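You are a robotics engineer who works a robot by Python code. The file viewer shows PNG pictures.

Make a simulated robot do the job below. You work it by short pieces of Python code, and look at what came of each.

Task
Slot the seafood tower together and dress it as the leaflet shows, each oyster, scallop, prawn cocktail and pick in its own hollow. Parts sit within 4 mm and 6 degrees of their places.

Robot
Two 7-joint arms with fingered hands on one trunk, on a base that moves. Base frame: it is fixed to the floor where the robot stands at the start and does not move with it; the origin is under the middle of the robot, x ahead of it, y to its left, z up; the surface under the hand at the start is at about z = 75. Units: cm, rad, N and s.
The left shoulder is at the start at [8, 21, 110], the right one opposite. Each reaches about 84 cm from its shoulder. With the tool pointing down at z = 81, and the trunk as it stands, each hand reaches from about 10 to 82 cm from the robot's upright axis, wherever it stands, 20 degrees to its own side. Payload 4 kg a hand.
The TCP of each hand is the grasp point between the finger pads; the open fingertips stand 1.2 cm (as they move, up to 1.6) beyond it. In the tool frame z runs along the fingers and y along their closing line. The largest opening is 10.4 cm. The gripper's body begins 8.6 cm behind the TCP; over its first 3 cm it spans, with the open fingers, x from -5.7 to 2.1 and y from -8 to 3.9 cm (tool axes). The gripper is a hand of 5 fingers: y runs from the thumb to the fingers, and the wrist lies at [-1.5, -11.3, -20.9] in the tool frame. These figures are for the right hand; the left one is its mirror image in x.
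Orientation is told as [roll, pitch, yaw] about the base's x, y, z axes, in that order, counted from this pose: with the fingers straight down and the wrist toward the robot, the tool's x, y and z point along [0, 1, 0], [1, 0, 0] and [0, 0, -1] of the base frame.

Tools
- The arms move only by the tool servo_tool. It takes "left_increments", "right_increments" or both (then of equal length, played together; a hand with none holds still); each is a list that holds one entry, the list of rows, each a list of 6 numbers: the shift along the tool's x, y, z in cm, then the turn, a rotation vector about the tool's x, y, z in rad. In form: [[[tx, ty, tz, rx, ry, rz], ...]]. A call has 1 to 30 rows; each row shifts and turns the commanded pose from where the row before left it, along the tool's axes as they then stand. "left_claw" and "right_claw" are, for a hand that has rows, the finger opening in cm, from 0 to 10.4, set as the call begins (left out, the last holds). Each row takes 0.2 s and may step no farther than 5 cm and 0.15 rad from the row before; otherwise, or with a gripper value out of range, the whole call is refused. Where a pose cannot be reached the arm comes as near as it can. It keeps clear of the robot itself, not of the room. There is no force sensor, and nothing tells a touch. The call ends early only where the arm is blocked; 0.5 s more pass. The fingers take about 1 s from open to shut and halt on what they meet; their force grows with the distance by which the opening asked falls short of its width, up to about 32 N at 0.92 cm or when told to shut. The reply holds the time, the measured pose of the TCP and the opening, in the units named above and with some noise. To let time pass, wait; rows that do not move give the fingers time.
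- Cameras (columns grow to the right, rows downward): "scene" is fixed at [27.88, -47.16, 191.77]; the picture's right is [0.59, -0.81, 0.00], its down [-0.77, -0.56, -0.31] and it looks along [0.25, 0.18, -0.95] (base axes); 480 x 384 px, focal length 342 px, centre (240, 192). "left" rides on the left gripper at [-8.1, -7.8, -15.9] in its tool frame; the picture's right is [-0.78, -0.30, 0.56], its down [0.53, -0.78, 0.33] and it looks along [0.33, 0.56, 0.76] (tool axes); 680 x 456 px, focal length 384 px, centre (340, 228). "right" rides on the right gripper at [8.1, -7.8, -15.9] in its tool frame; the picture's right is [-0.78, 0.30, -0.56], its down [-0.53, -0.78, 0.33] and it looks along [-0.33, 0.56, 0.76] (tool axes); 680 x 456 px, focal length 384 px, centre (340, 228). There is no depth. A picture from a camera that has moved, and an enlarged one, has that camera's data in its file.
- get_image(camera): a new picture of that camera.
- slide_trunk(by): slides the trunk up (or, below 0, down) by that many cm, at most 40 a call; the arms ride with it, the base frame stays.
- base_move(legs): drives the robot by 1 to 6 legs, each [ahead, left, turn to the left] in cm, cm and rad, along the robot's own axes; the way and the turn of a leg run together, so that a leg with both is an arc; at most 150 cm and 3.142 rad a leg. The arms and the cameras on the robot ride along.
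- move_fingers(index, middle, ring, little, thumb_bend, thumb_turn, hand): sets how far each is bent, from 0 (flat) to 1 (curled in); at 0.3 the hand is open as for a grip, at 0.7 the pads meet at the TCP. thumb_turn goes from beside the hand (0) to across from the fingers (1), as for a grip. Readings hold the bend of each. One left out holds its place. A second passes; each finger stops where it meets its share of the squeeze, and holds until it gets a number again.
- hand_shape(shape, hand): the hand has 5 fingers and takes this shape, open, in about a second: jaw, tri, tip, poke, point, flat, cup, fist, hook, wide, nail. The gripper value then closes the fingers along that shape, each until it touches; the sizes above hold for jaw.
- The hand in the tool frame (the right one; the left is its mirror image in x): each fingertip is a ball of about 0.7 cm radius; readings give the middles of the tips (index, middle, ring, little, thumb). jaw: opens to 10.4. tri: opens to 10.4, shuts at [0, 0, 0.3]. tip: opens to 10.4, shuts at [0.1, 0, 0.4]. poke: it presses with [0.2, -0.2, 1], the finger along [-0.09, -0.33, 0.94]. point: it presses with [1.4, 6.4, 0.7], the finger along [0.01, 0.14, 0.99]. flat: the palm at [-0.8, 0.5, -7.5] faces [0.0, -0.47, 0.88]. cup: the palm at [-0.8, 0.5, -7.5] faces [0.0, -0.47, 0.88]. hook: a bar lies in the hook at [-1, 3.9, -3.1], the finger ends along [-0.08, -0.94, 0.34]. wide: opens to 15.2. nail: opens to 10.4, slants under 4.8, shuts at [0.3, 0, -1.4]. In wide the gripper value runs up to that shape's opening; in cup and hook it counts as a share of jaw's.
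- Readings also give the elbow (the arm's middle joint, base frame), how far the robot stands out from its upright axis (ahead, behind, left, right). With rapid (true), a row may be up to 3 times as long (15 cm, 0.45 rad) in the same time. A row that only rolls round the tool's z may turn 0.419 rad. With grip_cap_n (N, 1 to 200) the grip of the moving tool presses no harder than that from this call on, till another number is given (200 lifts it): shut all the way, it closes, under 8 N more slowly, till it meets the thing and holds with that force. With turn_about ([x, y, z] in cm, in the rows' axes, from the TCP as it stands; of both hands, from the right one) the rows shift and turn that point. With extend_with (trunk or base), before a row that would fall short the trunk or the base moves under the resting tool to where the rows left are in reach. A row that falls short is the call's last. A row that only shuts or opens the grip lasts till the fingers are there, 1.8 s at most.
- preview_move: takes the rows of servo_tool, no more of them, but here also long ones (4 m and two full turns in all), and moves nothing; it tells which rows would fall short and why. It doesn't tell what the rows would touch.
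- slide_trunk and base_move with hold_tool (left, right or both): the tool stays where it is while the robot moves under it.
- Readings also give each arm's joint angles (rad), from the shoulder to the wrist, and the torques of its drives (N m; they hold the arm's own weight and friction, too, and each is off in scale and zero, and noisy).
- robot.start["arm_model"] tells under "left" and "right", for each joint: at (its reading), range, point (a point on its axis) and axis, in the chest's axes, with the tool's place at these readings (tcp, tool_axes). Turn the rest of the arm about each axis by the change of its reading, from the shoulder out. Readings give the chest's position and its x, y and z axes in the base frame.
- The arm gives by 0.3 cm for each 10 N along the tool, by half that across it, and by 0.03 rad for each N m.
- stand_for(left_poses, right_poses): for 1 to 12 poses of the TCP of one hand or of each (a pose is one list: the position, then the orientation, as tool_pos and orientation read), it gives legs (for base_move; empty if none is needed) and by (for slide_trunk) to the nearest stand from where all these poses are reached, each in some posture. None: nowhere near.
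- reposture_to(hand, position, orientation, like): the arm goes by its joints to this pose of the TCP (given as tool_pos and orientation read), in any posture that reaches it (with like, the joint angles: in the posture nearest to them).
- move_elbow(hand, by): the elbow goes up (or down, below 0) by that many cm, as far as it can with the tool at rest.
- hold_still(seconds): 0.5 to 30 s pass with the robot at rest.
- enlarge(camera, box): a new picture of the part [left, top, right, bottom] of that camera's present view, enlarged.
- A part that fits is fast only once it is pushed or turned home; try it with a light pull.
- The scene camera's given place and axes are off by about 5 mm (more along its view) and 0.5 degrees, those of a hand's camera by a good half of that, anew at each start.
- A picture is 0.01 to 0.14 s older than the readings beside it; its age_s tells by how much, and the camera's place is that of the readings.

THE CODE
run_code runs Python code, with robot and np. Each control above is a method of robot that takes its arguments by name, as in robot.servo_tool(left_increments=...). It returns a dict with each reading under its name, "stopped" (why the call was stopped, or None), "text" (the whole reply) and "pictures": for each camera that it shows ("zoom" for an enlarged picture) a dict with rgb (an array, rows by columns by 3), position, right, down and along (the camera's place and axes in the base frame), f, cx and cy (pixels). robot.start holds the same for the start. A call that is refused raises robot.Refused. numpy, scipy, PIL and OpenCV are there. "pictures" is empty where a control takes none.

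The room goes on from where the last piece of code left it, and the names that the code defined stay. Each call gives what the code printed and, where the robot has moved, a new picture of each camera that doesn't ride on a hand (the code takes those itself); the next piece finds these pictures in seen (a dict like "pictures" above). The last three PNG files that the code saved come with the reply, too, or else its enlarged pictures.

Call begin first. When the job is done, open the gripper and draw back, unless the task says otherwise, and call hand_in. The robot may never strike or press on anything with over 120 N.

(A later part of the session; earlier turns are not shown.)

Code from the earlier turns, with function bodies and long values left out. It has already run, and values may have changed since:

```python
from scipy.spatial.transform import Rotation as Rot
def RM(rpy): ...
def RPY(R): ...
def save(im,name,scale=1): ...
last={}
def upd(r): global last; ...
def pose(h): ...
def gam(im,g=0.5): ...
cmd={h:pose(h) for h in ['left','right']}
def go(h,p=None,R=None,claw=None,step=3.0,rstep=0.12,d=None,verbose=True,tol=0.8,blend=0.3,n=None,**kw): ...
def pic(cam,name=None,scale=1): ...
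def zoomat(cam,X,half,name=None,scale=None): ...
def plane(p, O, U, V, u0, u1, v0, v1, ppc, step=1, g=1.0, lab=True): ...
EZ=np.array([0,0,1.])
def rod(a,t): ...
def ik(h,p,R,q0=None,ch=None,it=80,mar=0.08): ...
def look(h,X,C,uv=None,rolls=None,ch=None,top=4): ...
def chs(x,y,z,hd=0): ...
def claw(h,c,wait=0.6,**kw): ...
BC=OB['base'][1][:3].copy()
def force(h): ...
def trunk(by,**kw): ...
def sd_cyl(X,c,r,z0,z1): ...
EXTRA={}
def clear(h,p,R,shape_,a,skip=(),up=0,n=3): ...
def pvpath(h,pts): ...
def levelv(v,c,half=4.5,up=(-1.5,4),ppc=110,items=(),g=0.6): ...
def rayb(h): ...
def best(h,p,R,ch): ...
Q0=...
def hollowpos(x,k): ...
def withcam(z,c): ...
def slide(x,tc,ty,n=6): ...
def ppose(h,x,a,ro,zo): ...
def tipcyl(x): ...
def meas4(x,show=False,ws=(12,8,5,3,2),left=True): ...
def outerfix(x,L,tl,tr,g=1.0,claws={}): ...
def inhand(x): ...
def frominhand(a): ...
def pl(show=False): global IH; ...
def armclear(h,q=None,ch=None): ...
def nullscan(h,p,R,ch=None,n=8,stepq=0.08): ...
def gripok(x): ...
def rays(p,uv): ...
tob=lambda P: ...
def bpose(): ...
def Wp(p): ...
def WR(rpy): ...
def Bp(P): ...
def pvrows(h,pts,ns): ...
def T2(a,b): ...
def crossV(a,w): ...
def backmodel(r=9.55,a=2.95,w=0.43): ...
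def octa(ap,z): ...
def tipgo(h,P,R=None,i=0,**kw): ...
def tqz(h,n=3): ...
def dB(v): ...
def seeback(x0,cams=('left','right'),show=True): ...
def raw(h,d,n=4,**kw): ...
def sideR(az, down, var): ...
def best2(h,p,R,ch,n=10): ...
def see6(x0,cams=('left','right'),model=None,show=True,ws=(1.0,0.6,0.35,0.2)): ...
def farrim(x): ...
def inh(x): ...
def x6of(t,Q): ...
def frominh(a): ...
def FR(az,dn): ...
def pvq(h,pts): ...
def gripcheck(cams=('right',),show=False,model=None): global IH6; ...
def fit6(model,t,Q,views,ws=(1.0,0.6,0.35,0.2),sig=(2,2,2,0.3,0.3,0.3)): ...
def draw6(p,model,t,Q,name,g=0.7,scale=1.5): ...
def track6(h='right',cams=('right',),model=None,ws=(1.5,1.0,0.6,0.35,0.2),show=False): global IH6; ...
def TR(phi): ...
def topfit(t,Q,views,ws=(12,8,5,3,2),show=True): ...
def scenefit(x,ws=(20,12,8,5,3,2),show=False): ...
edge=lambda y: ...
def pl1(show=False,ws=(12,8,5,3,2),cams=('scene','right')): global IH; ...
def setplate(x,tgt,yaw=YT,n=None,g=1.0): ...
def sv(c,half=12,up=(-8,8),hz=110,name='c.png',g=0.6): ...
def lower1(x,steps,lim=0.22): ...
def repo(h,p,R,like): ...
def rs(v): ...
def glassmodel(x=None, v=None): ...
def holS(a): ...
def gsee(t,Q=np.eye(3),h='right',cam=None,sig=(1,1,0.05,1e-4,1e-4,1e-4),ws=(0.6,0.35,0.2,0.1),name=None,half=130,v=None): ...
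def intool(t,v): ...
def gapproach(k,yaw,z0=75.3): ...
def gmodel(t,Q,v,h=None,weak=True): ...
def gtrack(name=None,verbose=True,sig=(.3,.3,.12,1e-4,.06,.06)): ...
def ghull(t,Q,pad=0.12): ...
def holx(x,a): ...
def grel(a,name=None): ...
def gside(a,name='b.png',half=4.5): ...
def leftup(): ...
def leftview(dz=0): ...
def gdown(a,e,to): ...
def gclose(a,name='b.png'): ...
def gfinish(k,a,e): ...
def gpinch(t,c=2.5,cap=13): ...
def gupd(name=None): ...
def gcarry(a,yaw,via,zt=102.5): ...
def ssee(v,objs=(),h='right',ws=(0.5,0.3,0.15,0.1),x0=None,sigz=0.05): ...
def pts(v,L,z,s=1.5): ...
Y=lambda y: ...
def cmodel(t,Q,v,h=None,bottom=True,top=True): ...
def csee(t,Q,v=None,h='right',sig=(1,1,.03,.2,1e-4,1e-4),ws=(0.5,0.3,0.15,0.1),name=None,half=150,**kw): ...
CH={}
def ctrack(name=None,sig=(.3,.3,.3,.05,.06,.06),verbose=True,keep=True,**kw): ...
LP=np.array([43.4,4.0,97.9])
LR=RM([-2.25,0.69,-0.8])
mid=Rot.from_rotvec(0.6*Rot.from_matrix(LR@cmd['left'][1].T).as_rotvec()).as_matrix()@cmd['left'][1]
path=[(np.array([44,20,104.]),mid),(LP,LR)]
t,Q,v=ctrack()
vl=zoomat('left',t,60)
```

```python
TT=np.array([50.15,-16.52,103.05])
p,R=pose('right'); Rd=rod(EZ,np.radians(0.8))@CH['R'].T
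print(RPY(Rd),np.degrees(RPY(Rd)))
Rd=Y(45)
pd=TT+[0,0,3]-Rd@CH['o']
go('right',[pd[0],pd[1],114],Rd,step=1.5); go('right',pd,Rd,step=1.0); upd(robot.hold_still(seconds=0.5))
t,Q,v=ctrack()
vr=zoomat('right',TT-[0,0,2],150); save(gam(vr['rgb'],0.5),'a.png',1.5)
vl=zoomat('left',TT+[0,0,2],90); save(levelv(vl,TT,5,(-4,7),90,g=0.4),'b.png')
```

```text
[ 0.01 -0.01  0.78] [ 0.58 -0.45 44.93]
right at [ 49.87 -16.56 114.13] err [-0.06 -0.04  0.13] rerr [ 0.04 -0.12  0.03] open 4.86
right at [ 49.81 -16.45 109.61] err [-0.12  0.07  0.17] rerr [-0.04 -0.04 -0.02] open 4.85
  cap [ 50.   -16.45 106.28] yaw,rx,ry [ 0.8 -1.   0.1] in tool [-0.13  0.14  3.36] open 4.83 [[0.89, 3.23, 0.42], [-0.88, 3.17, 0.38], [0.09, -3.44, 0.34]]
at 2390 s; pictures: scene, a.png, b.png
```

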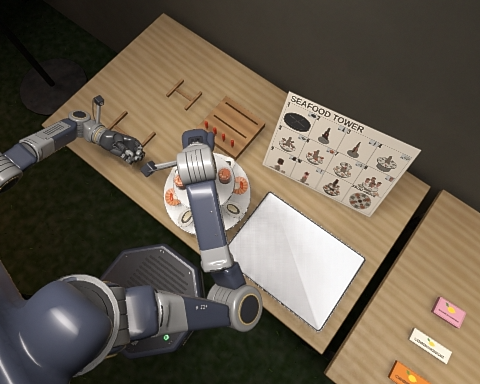

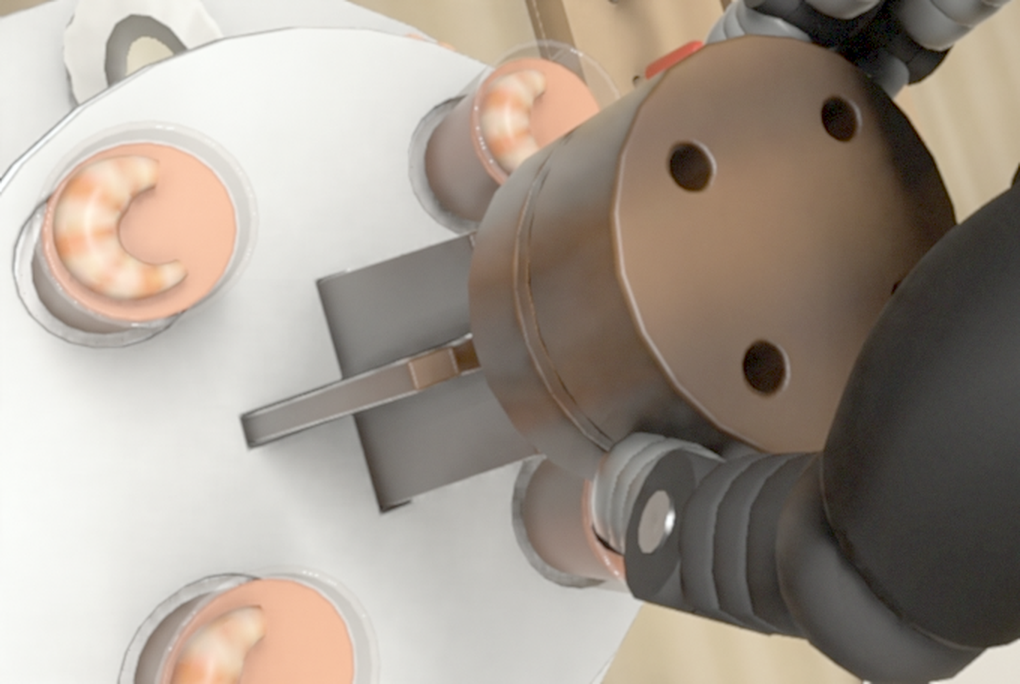

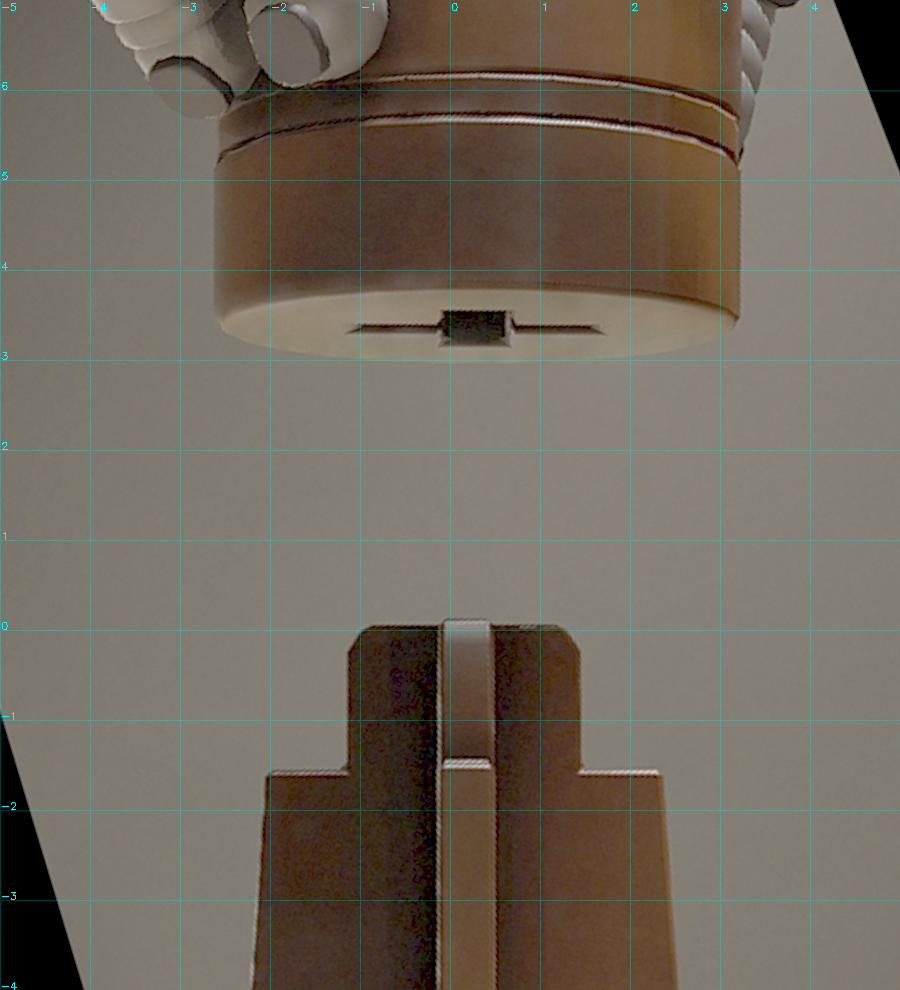

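```python
def capviews():
    t,Q,v=ctrack()
    c=np.array([t[0],t[1],101.45])
    vr=zoomat('right',TT-[1,0,1],110)
    # same readings for both pictures
    sh=v['tcp'][0]-vr['tcp'][0]; 
    for k in ('position','right','down','along','tcp'): vr[k]=v[k]
    print('cam',v['position']-c)
    save(plane(vr,c,[0,-1,0],[1,0,0],-3.5,3.5,-9,2,100,0.5,0.5),'a.png')
    vl=zoomat('left',TT+[0,0,1],70); save(levelv(vl,TT,4,(-3,4),120,g=0.4),'b.png')
    return t,Q,v,vr,vl
t,Q,v,vr,vl=capviews()
```

```text
cap [ 49.99 -16.46 106.28] yaw,rx,ry [ 0.8 -1.1  0.1] in tool [-0.12  0.13  3.36] open 4.83 [[0.89, 3.23, 0.42], [-0.88, 3.17, 0.38], [0.09, -3.44, 0.34]]
cam [-11.15   0.38  23.75]
at 2390 s; pictures: a.png, b.png
```

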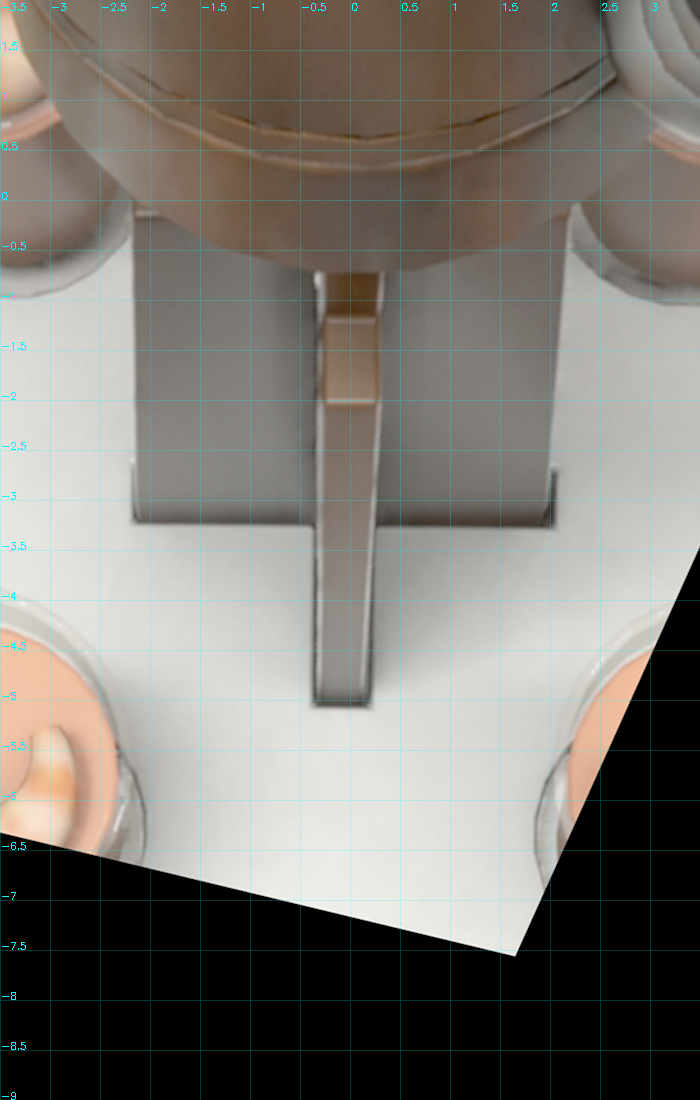

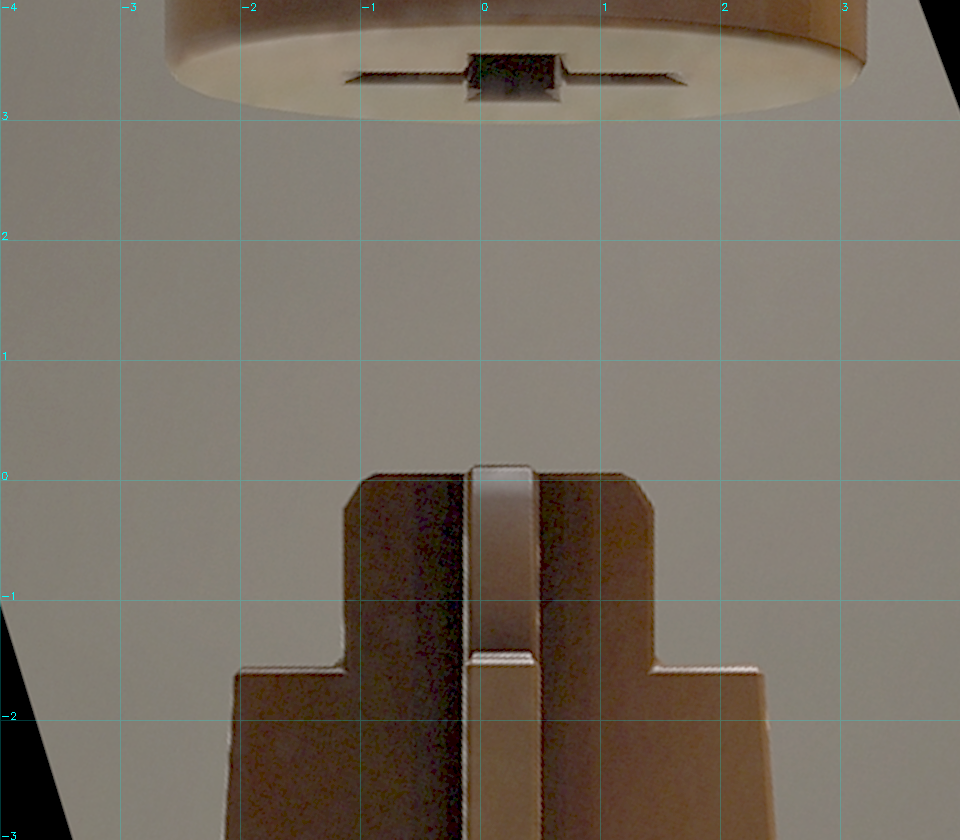

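```python
go('right',d=[0.13,0,0],n=2,blend=0); trunk(-2.6); upd(robot.hold_still(seconds=0.6))
t,Q,v,vr,vl=capviews()
```

```text
right at [ 50.1  -16.6  109.52] err [ 0.07 -0.1   0.03] rerr [-0.03 -0.03 -0.02] open 4.83
  cap [ 50.15 -16.52 103.33] yaw,rx,ry [ 0.6 -1.4 -0.2] in tool [-0.17  0.13  3.37] open 4.83 [[0.89, 3.23, 0.42], [-0.88, 3.17, 0.38], [0.09, -3.44, 0.34]]
cam [-11.18   0.42  20.81]
at 2392 s; pictures: scene, a.png, b.png
```

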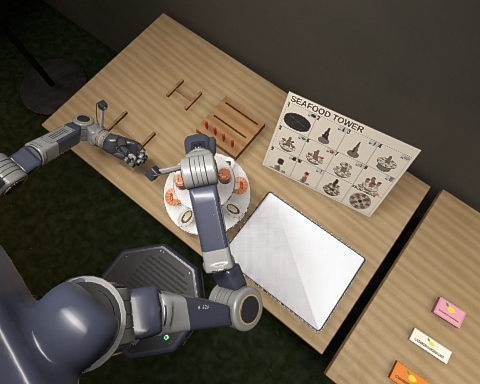

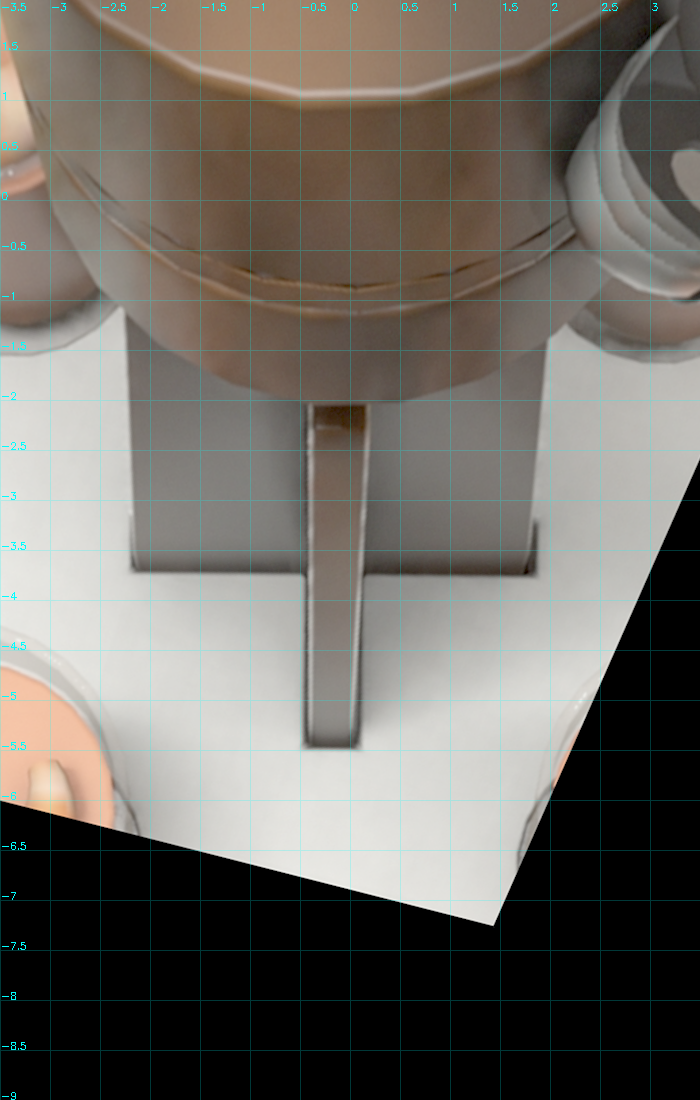

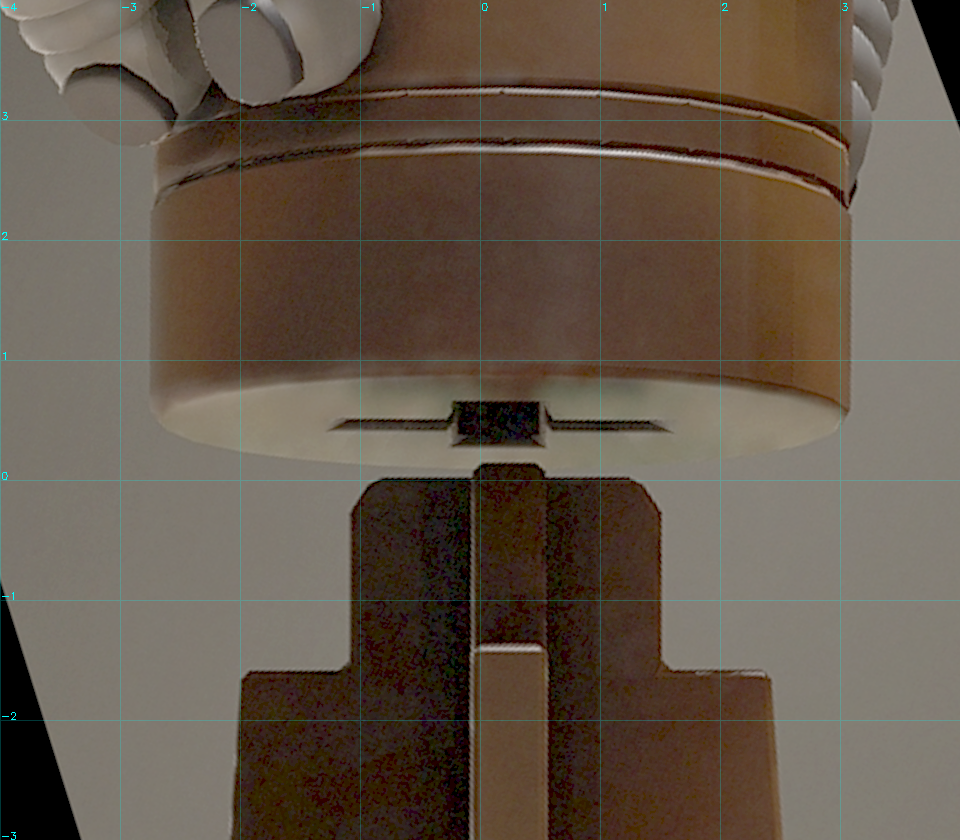

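```python
go('right',d=[-0.06,0.10,0],n=2,blend=0); upd(robot.hold_still(seconds=0.6))
t,Q,v,vr,vl=capviews()
```

```text
right at [ 49.92 -16.44 106.71] err [-0.05 -0.04 -0.18] rerr [-0.03 -0.03 -0.02] open 4.84
  cap [ 50.12 -16.43 103.33] yaw,rx,ry [-0.3 -1.4 -0.3] in tool [-0.13  0.15  3.39] open 4.87 [[0.89, 3.23, 0.42], [-0.88, 3.17, 0.38], [0.1, -3.41, 0.3]]
cam [-11.17   0.37  20.83]
at 2393 s; pictures: scene, a.png, b.png
```

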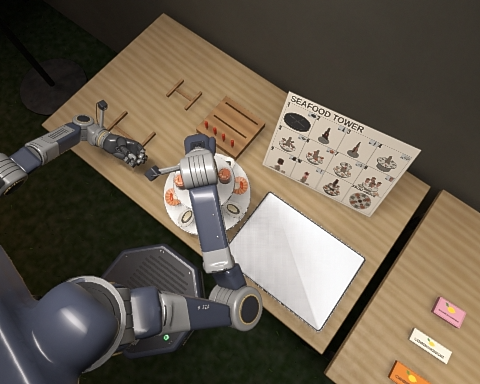

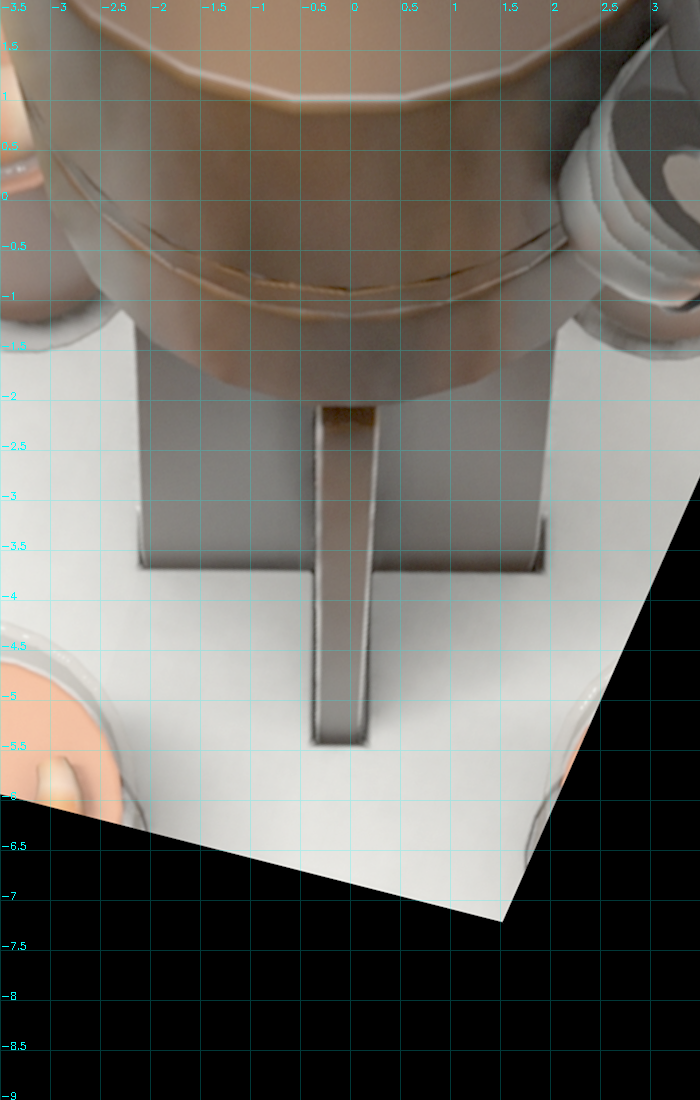

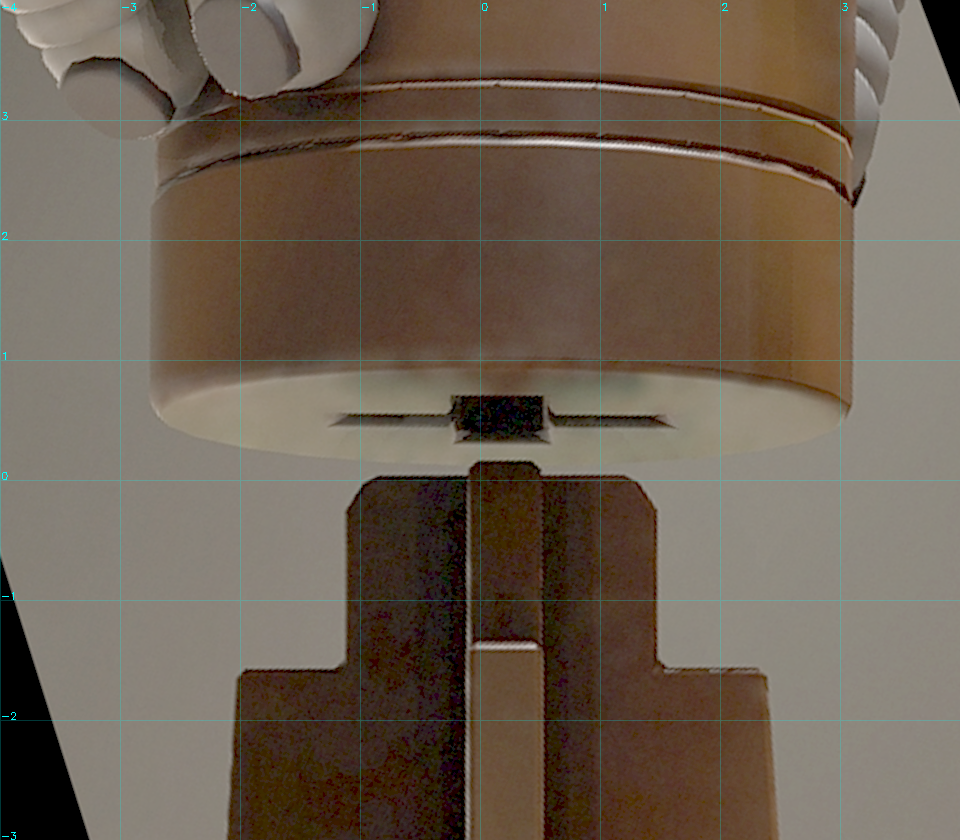

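```python
tqz('right'); trunk(-1.0); upd(robot.hold_still(seconds=0.6)); print(force('right').round(1))
t,Q,v,vr,vl=capviews()
```

```text
[ 0.1  0.6  1.2 -0.2  0.2 -0. ]
  cap [ 50.16 -16.57 102.39] yaw,rx,ry [ 0.8 -0.6  0.1] in tool [-0.12  0.13  3.38] open 4.88 [[0.89, 3.23, 0.42], [-0.88, 3.17, 0.38], [-0.14, -3.42, 0.29]]
cam [-11.15   0.38  19.88]
at 2396 s; pictures: scene, a.png, b.png
```

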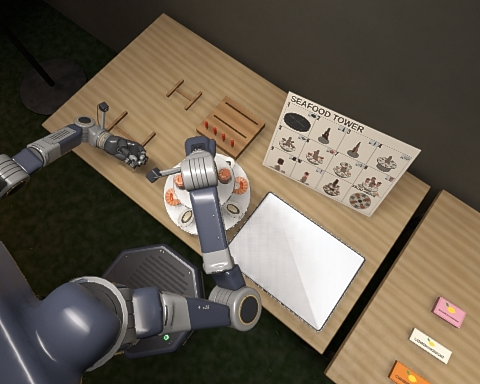

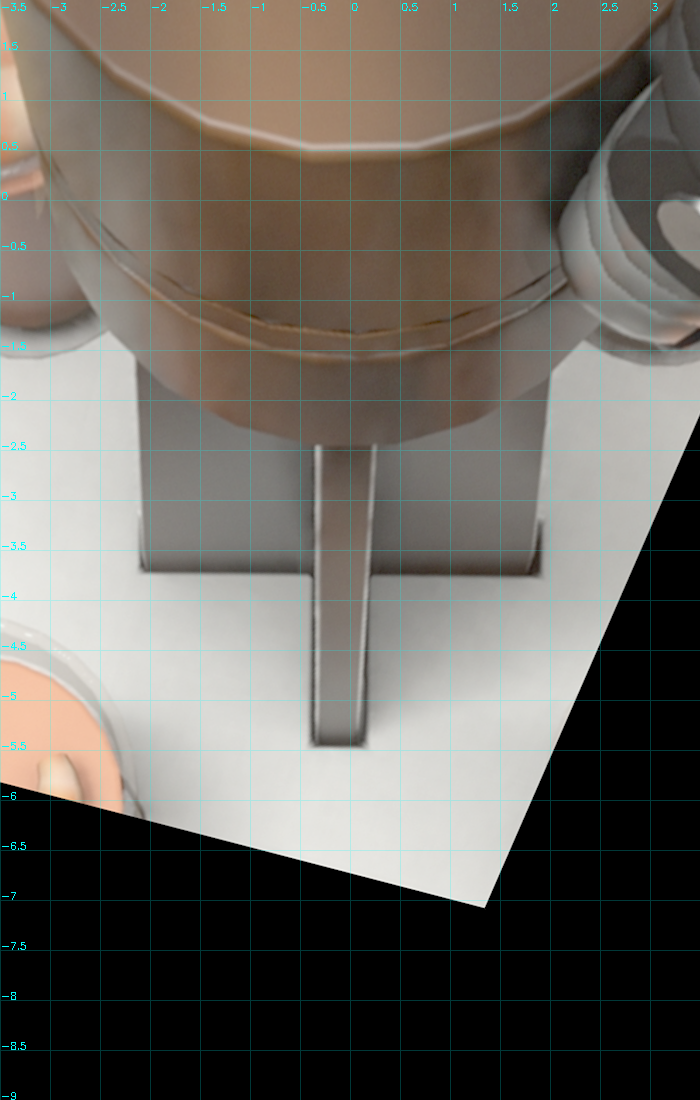

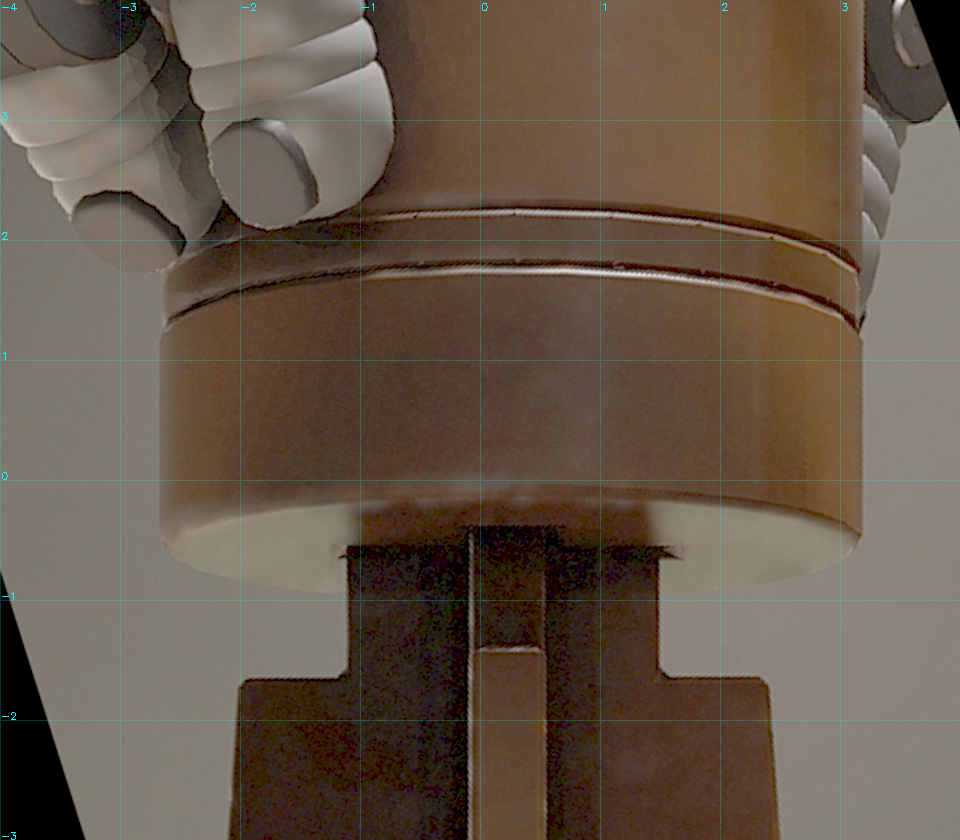

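```python
trunk(-0.6); upd(robot.hold_still(seconds=0.5)); print(force('right').round(1)); ctrack()
trunk(-0.55); upd(robot.hold_still(seconds=0.6)); print(force('right').round(1))
t,Q,v,vr,vl=capviews()
```

```text
[-0.5  0.1 -0.3 -0.   0.  -0. ]
  cap [ 50.06 -16.39 101.78] yaw,rx,ry [ 0.7 -0.4  0.4] in tool [-0.09  0.13  3.4 ] open 4.84 [[0.89, 3.23, 0.42], [-0.88, 3.17, 0.38], [0.08, -3.38, 0.28]]
[-0.4  0.5 -2.8 -0.   0.  -0. ]
  cap [ 49.93 -16.36 101.36] yaw,rx,ry [ 0.5 -0.4  0.4] in tool [-0.09  0.11  3.37] open 4.84 [[0.89, 3.23, 0.42], [-0.88, 3.17, 0.38], [0.08, -3.38, 0.28]]
cam [-11.14   0.37  18.82]
at 2399 s; pictures: scene, a.png, b.png
```

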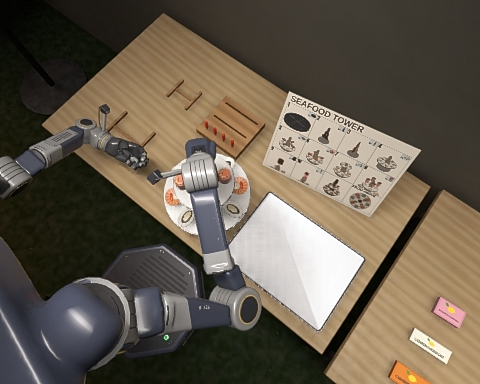

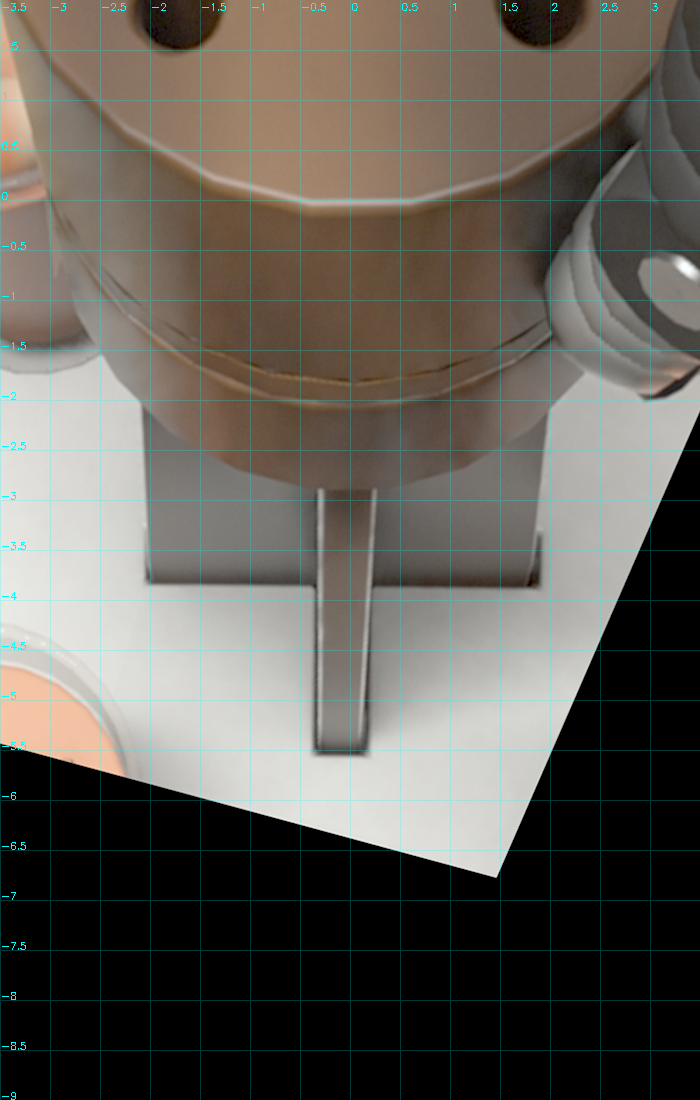

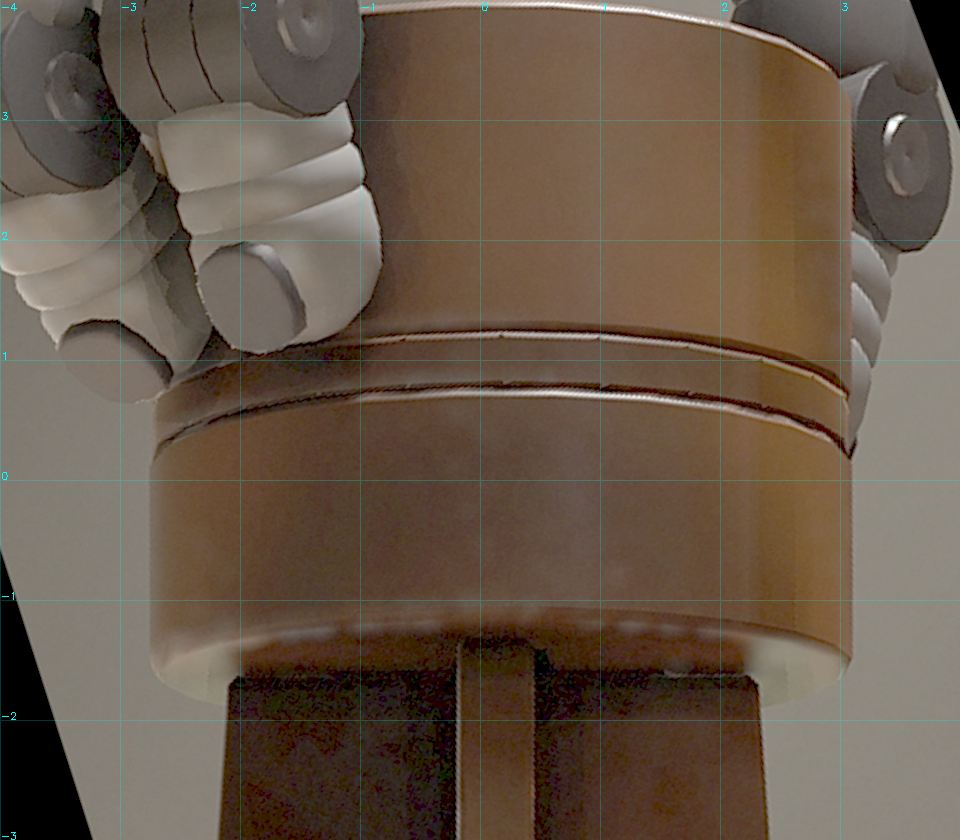

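```python
trunk(-0.2); upd(robot.hold_still(seconds=0.6)); print(force('right').round(1)); ctrack()
claw('right',6.4,wait=0.8); claw('right',7.6,wait=0.5)
trunk(6); upd(robot.hold_still(seconds=0.6))
t,Q,v=csee(np.array([50.1,-16.45,101.4]),rod(EZ,np.radians(0.8)),sig=(.5,.5,.3,.1,.03,.03),name='a.png'); print(t,np.degrees(x6of(t,Q)[3:]))
CT0,CQ0=t,Q
vl=zoomat('left',TT-[0,0,5],150); save(levelv(vl,TT,13,(-14,8),40,g=0.5),'b.png')
```

```text
[ 0.7  0.6 -6.  -0.1  0.2  0. ]
  cap [ 49.93 -16.35 101.36] yaw,rx,ry [ 0.6 -0.4  0.3] in tool [-0.08  0.1   3.33] open 4.84 [[0.89, 3.23, 0.42], [-0.88, 3.17, 0.38], [0.08, -3.38, 0.28]]
right open 6.39 [0.45, 0.45, 0.95, 0.96, 0.46, 1.0] [[0.88, 3.89, 0.49], [-0.83, 3.88, 0.43], [-2.47, -0.71, -5.52], [-3.64, -0.79, -6.1], [-0.05, -3.96, 0.26]]
right open 7.56 [0.41, 0.41, 0.95, 0.96, 0.41, 0.99] [[0.88, 4.47, 0.41], [-0.86, 4.56, 0.48], [-2.47, -0.71, -5.52], [-3.64, -0.79, -6.1], [-0.06, -4.52, 0.34]]
[ 49.99 -16.51 101.38] [0.39 0.02 0.49]
at 2406 s; pictures: scene, a.png, b.png
```

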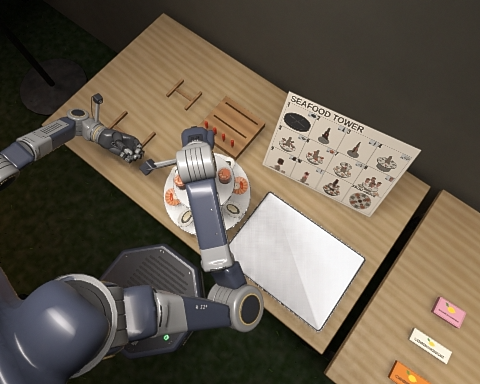

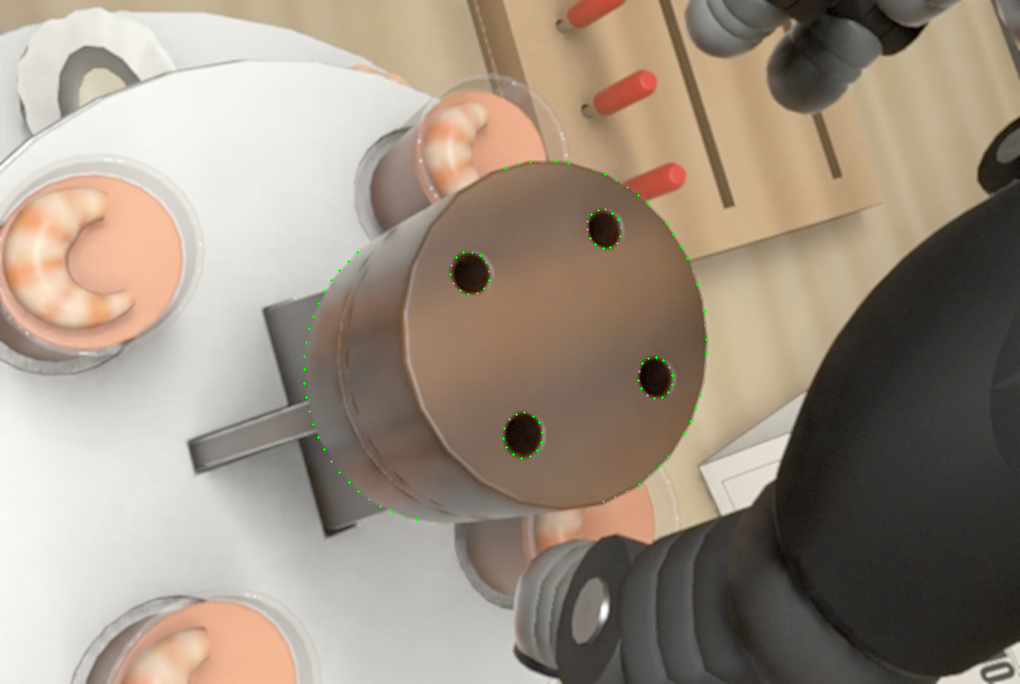

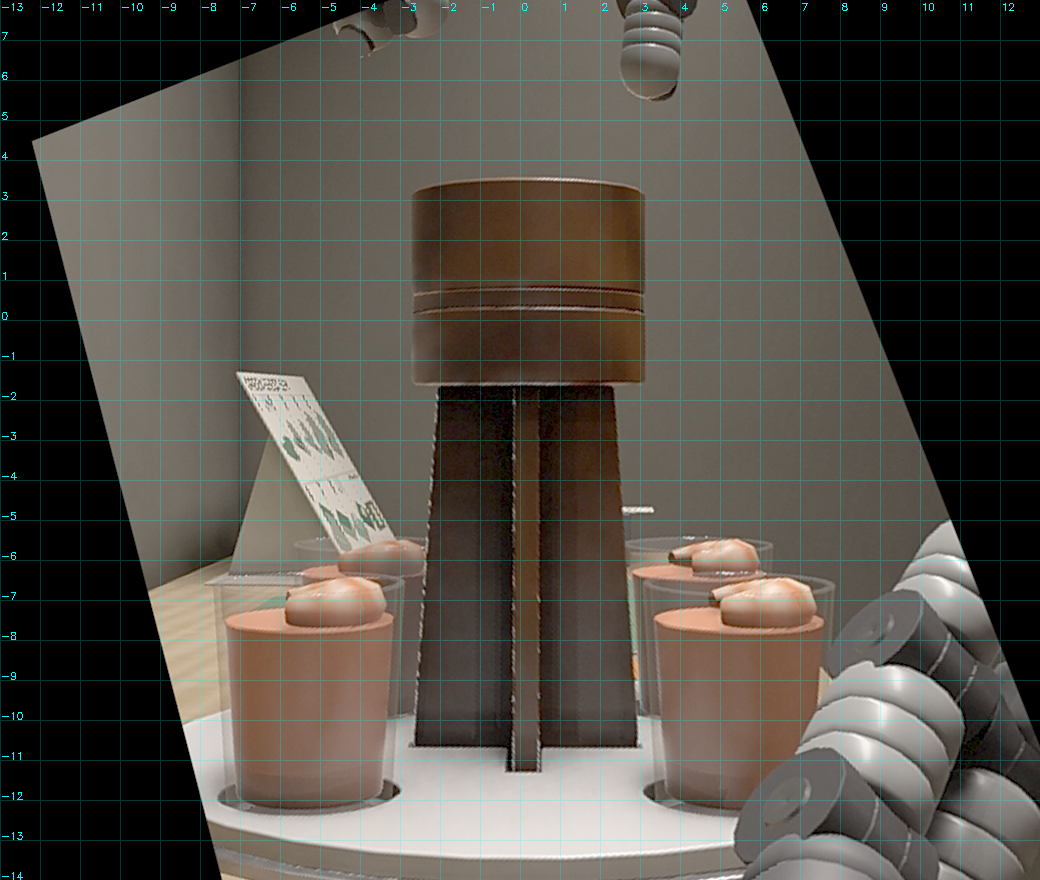

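```python
EXTRA['cap']=lambda X: sd_cyl(X,BC,2.95,101.4,106.3)
print(last['chest position'],pose('right')[0],pose('left')[0])
qL=[0.3,0.7,-1.2,1.4,1.0,-1.2,0.]
print(Q0['left'],last['left_joint angles'])
for bx,by in [(4,-9.3),(7,-14),(7,-18)]:
  for cz in (126,132):
    print('base',bx,by,cz); ch=chs(bx,by,cz)
    for nm,p,yaw in [('P1',(70.6,-0.4,82.3),-45),('P4',(70.2,-12.4,82.3),-45),('P4',(70.2,-12.4,82.3),-20),('tower',(50.1,-16.5,110),-45),('towerhi',(50.1,-16.5,120),-45)]:
        r=best('left',np.array(p,float),Y(yaw),ch)
        if r is None: print('  ',nm,yaw,None); continue
        print('  ',nm,yaw,round(r[2],2),r[0].round(2),r[3][3].round(0),armclear('left',r[0],ch)[0],clear('left',np.array(p,float),Y(yaw),'tip',1.8,skip=('rack',))[0])
```

```text
[4.4, -9.5, 137.87] [ 49.89 -16.56 110.35] [43.3   3.79 98.96]
[[0.9, 0.9, -1.0, 0.6, 1.5, -1.0, 0], [1.2, 1.2, -1.5, 0.8, 1.9, -0.8, 0.3], [0.5, 0.5, 0, 0.8, 0, -1, 0], [0.5, 1.3, -1.5, 1.0, 1.5, -1.2, 2.0], [0.3, 1.2, -1.2, 1.0, 0, -1.2, 1.5], [0.5, 1.2, -1.2, 1.0, 1.5, -1.5, -2]] [1.089, 0.445, -1.229, 0.757, 2.028, -1.653, 0.333]
base 4 -9.3 126
   P1 -45 0.59 [ 0.01  0.88 -0.25  0.56  0.66 -0.95 -0.85] [ 34.  13. 105.] (14.8, 'C1') (5.93, 'table')
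   P4 -45 0.72 [-0.23  0.98 -0.29  0.38  0.62 -0.79 -0.63] [ 35.   7. 108.] (5.6, 'C1') (0.12, 'C1')
   P4 -20 0.58 [-0.28  0.88 -0.33  0.56  0.17 -0.79  0.15] [ 33.   6. 106.] (2.2, 'C1') (1.72, 'C3')
   tower -45 0.63 [ 0.27  1.53 -1.36  1.68  1.18 -1.26  0.64] [ 40.  22. 124.] (20.5, 'cap') (2.63, 'cap')
   towerhi -45 0.72 [ 0.22  1.7  -1.15  1.57  1.35 -1.45  0.57] [ 41.  20. 129.] (29.3, 'cap') (12.63, 'cap')
base 4 -9.3 132
   P1 -45 0.86 [ 0.03  0.99 -0.82  0.21  1.34 -0.69 -1.03] [ 36.  14. 114.] (15.5, 'C1') (5.93, 'table')
   P4 -45 None
   P4 -20 0.85 [-0.34  0.95 -0.31  0.22  0.2  -0.53  0.11] [ 34.   5. 113.] (2.4, 'C1') (1.72, 'C3')
   tower -45 0.58 [ 0.29  1.43 -1.49  1.7   1.05 -1.15  0.67] [ 40.  22. 128.] (20.5, 'cap') (2.63, 'cap')
   towerhi -45 0.67 [ 0.25  1.6  -1.27  1.65  1.25 -1.34  0.61] [ 41.  21. 132.] (30.0, 'cap') (12.63, 'cap')
base 7 -14 126
   P1 -45 0.44 [ 0.41  0.89 -1.03  0.79  1.14 -0.88 -0.7 ] [ 35.  18. 106.] (15.5, 'C1') (5.93, 'table')
   P4 -45 0.44 [ 0.14  0.92 -1.05  0.75  1.02 -0.78 -0.4 ] [ 38.  12. 107.] (6.0, 'C1') (0.12, 'C1')
   P4 -20 0.42 [ 0.11  0.84 -1.02  0.88  0.48 -0.83  0.36] [ 36.  11. 105.] (2.4, 'C1') (1.72, 'C3')
   tower -45 0.63 [ 0.45  1.54 -1.36  1.88  1.21 -1.27  0.67] [ 41.  22. 125.] (20.5, 'cap') (2.63, 'cap')
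   towerhi -45 0.73 [ 0.39  1.71 -1.12  1.76  1.43 -1.46  0.61] [ 42.  20. 129.] (29.3, 'cap') (12.63, 'cap')
base 7 -14 132
   P1 -45 0.59 [ 0.1   0.76 -0.23  0.56  0.72 -0.9  -1.03] [ 34.  10. 109.] (14.5, 'C1') (5.93, 'table')
   P4 -45 0.64 [-0.13  0.8  -0.3   0.5   0.67 -0.75 -0.75] [ 35.   5. 110.] (5.6, 'C1') (0.12, 'C1')
   P4 -20 0.5 [-0.19  0.7  -0.32  0.67  0.17 -0.7   0.06] [ 33.   4. 108.] (2.3, 'C1') (1.72, 'C3')
   tower -45 0.58 [ 0.47  1.41 -1.5   1.9   1.05 -1.17  0.69] [ 40.  22. 127.] (20.5, 'cap') (2.63, 'cap')
   towerhi -45 0.67 [ 0.43  1.61 -1.26  1.85  1.31 -1.35  0.64] [ 41.  21. 132.] (30.0, 'cap') (12.63, 'cap')
base 7 -18 126
   P1 -45 0.44 [ 0.5   0.92 -1.11  0.78  1.26 -0.88 -0.79] [ 35.  16. 107.] (15.4, 'C1') (5.93, 'table')
   P4 -45 0.41 [ 0.25  0.9  -1.05  0.79  1.05 -0.82 -0.49] [ 37.  10. 107.] (5.8, 'C1') (0.12, 'C1')
   P4 -20 0.42 [ 0.23  0.81 -1.03  0.95  0.52 -0.84  0.27] [ 35.  10. 105.] (2.3, 'C1') (1.72, 'C3')
   tower -45 0.62 [ 0.59  1.53 -1.35  1.94  1.27 -1.25  0.58] [ 39.  22. 124.] (20.5, 'cap') (2.63, 'cap')
   towerhi -45 0.72 [ 0.54  1.7  -1.09  1.82  1.49 -1.45  0.54] [ 40.  20. 129.] (29.3, 'cap') (12.63, 'cap')
base 7 -18 132
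   P1 -45 0.61 [ 0.17  0.78 -0.2   0.53  0.74 -0.94 -1.13] [ 34.   7. 109.] (13.9, 'C1') (5.93, 'table')
   P4 -45 0.59 [-0.04  0.77 -0.28  0.56  0.68 -0.81 -0.83] [ 34.   3. 109.] (5.2, 'C1') (0.12, 'C1')
   P4 -20 0.44 [-0.1   0.65 -0.29  0.74  0.22 -0.73 -0.07] [ 32.   2. 107.] (2.1, 'C1') (1.72, 'C3')
   tower -45 0.58 [ 0.62  1.4  -1.5   1.96  1.09 -1.15  0.59] [ 38.  22. 127.] (20.5, 'cap') (2.63, 'cap')
   towerhi -45 0.66 [ 0.57  1.59 -1.24  1.91  1.37 -1.33  0.56] [ 39.  21. 132.] (30.0, 'cap') (12.63, 'cap')
at 2406 s; pictures: none, as the robot has not moved
```

```python
bx,by=5,-15
for cz in (120,125):
    ch=chs(bx,by,cz); print(cz)
    for nm,p,yaw in [('P1',(70.6,-0.4,82.8),-45),('P1',(70.6,-0.4,82.8),-65),('P2',(70.5,-4.4,82.8),-65),('P3',(70.35,-8.4,82.8),-65),('P4',(70.2,-12.4,82.8),-65),('P4',(70.2,-12.4,82.8),-80)]:
        r=ik('left',np.array(p,float),Y(yaw),[0.4,0.9,-1.05,0.8,1.1,-0.85,-0.7],ch,it=100)
        print('  ',nm,yaw,round(r[1],3),round(r[2],2),r[0].round(2),r[3][3].round(0),armclear('left',r[0],ch)[0],clear('left',np.array(p,float),Y(yaw),'tip',1.8,skip=('rack',),up=25)[:2])
ch=chs(bx,by,134)
qR=[1.0,0.45,-1.2,0.9,2.0,-1.5,0.3]
keep=last['right_joint angles']; last['right_joint angles']=qR
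for C in [(50,-50,110),(50,-46,112)]:
    print(C); L=look('right',[50.1,-16.5,108],np.array(C,float),uv=(200,200),ch=ch,top=5)
last['right_joint angles']=keep; print(keep)
```

```text
120
   P1 -45 0.0 0.51 [ 0.41  0.99 -0.97  0.83  1.13 -1.01 -0.65] [ 35.  17. 103.] (15.5, 'C1') [(6.43, 'table'), (7.78, 'C1')]
   P1 -65 0.0 0.6 [ 0.29  1.1  -0.87  0.54  1.35 -1.17 -1.17] [ 38.  15. 105.] (17.1, 'rack') [(6.43, 'table'), (10.09, 'big')]
   P2 -65 0.0 0.58 [ 0.23  1.09 -0.88  0.56  1.32 -1.13 -1.09] [ 38.  14. 105.] (14.2, 'C1') [(6.43, 'table'), (8.09, 'big')]
   P3 -65 0.0 0.58 [ 0.16  1.09 -0.88  0.57  1.29 -1.09 -1.02] [ 38.  12. 105.] (11.1, 'C1') [(4.6, 'C1'), (6.26, 'big')]
   P4 -65 0.0 0.6 [ 0.07  1.09 -0.87  0.54  1.27 -1.06 -0.97] [ 39.  10. 105.] (8.2, 'C1') [(1.78, 'C1'), (4.65, 'big')]
   P4 -80 0.0 0.9 [-0.07  1.23 -0.73  0.16  1.35 -1.19 -1.42] [ 41.   6. 109.] (8.8, 'C1') [(4.37, 'C1'), (5.03, 'big')]
125
   P1 -45 0.0 0.48 [ 0.35  0.94 -0.92  0.7   1.14 -0.92 -0.77] [ 35.  16. 106.] (15.5, 'C1') [(6.43, 'table'), (7.78, 'C1')]
   P1 -65 0.0 0.75 [ 0.21  1.07 -0.78  0.35  1.33 -1.1  -1.33] [ 38.  13. 109.] (17.1, 'C1') [(6.43, 'table'), (10.09, 'big')]
   P2 -65 0.0 0.73 [ 0.15  1.06 -0.79  0.38  1.31 -1.06 -1.25] [ 38.  11. 109.] (14.1, 'C1') [(6.43, 'table'), (8.09, 'big')]
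   P3 -65 0.0 0.72 [ 0.08  1.05 -0.79  0.38  1.3  -1.01 -1.18] [ 38.  10. 109.] (11.1, 'C1') [(4.6, 'C1'), (6.26, 'big')]
   P4 -65 0.0 0.75 [-0.01  1.07 -0.79  0.35  1.29 -0.97 -1.13] [ 39.   7. 109.] (8.3, 'C1') [(1.78, 'C1'), (4.65, 'big')]
   P4 -80 0.253 0.94 [-0.13  1.22 -0.65  0.11  1.35 -1.09 -1.57] [ 40.   4. 113.] (9.2, 'cap') [(4.37, 'C1'), (5.03, 'big')]
(50, -50, 110)
0.8 tcp [ 45.77 -33.09 102.33] rpy [1.76 0.45 0.51] q [ 1.29  0.62 -1.36  1.07  2.07 -1.57  0.18] elb [ 15.8  -52.71 109.34] wr [ 44.73 -56.92 102.34]
0.8 tcp [ 44.53 -33.03 103.31] rpy [1.88 0.62 0.56] q [ 1.4   0.62 -1.45  1.17  2.06 -1.56  0.41] elb [ 14.   -53.27 109.59] wr [ 43.24 -56.85 103.54]
0.81 tcp [ 47.17 -33.14 101.61] rpy [1.66 0.28 0.49] q [ 1.17  0.62 -1.26  0.96  2.09 -1.59 -0.05] elb [ 17.81 -52.2  109.32] wr [ 46.44 -56.98 101.46]
0.82 tcp [ 43.51 -32.96 104.52] rpy [2.03 0.79 0.65] q [ 1.49  0.65 -1.54  1.26  2.07 -1.55  0.65] elb [ 12.51 -54.09 110.18] wr [ 42.01 -56.76 105.02]
0.83 tcp [ 48.69 -33.17 101.19] rpy [1.56 0.1  0.48] q [ 1.05  0.64 -1.15  0.86  2.11 -1.61 -0.27] elb [ 19.96 -51.73 109.53] wr [ 48.28 -57.02 100.94]
(50, -46, 112)
0.76 tcp [ 47.18 -29.82 102.37] rpy [1.59 0.31 0.47] q [ 1.2   0.57 -1.26  1.14  1.96 -1.5   0.07] elb [ 16.8  -51.07 108.43] wr [ 46.44 -53.6  104.01]
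0.76 tcp [ 45.77 -29.72 103.08] rpy [1.69 0.49 0.48] q [ 1.32  0.56 -1.36  1.23  1.93 -1.5   0.3 ] elb [ 14.94 -51.34 108.38] wr [ 44.73 -53.48 104.88]
0.78 tcp [ 48.7  -29.88 101.95] rpy [1.5  0.13 0.47] q [ 1.08  0.58 -1.16  1.04  1.99 -1.51 -0.16] elb [ 18.8  -50.74 108.62] wr [ 48.28 -53.68 103.49]
0.78 tcp [ 44.54 -29.58 104.06] rpy [1.8  0.66 0.51] q [ 1.42  0.56 -1.44  1.33  1.91 -1.5   0.54] elb [ 13.31 -51.65 108.5 ] wr [ 43.24 -53.31 106.08]
0.8 tcp [ 50.28 -29.9  101.84] rpy [ 1.4  -0.04  0.5 ] q [ 0.97  0.61 -1.06  0.95  2.01 -1.53 -0.38] elb [ 20.84 -50.41 108.98] wr [ 50.19 -53.7  103.34]
[0.737, 0.805, -1.225, 1.899, 0.829, -1.396, 0.051]
at 2406 s; pictures: none, as the robot has not moved
```

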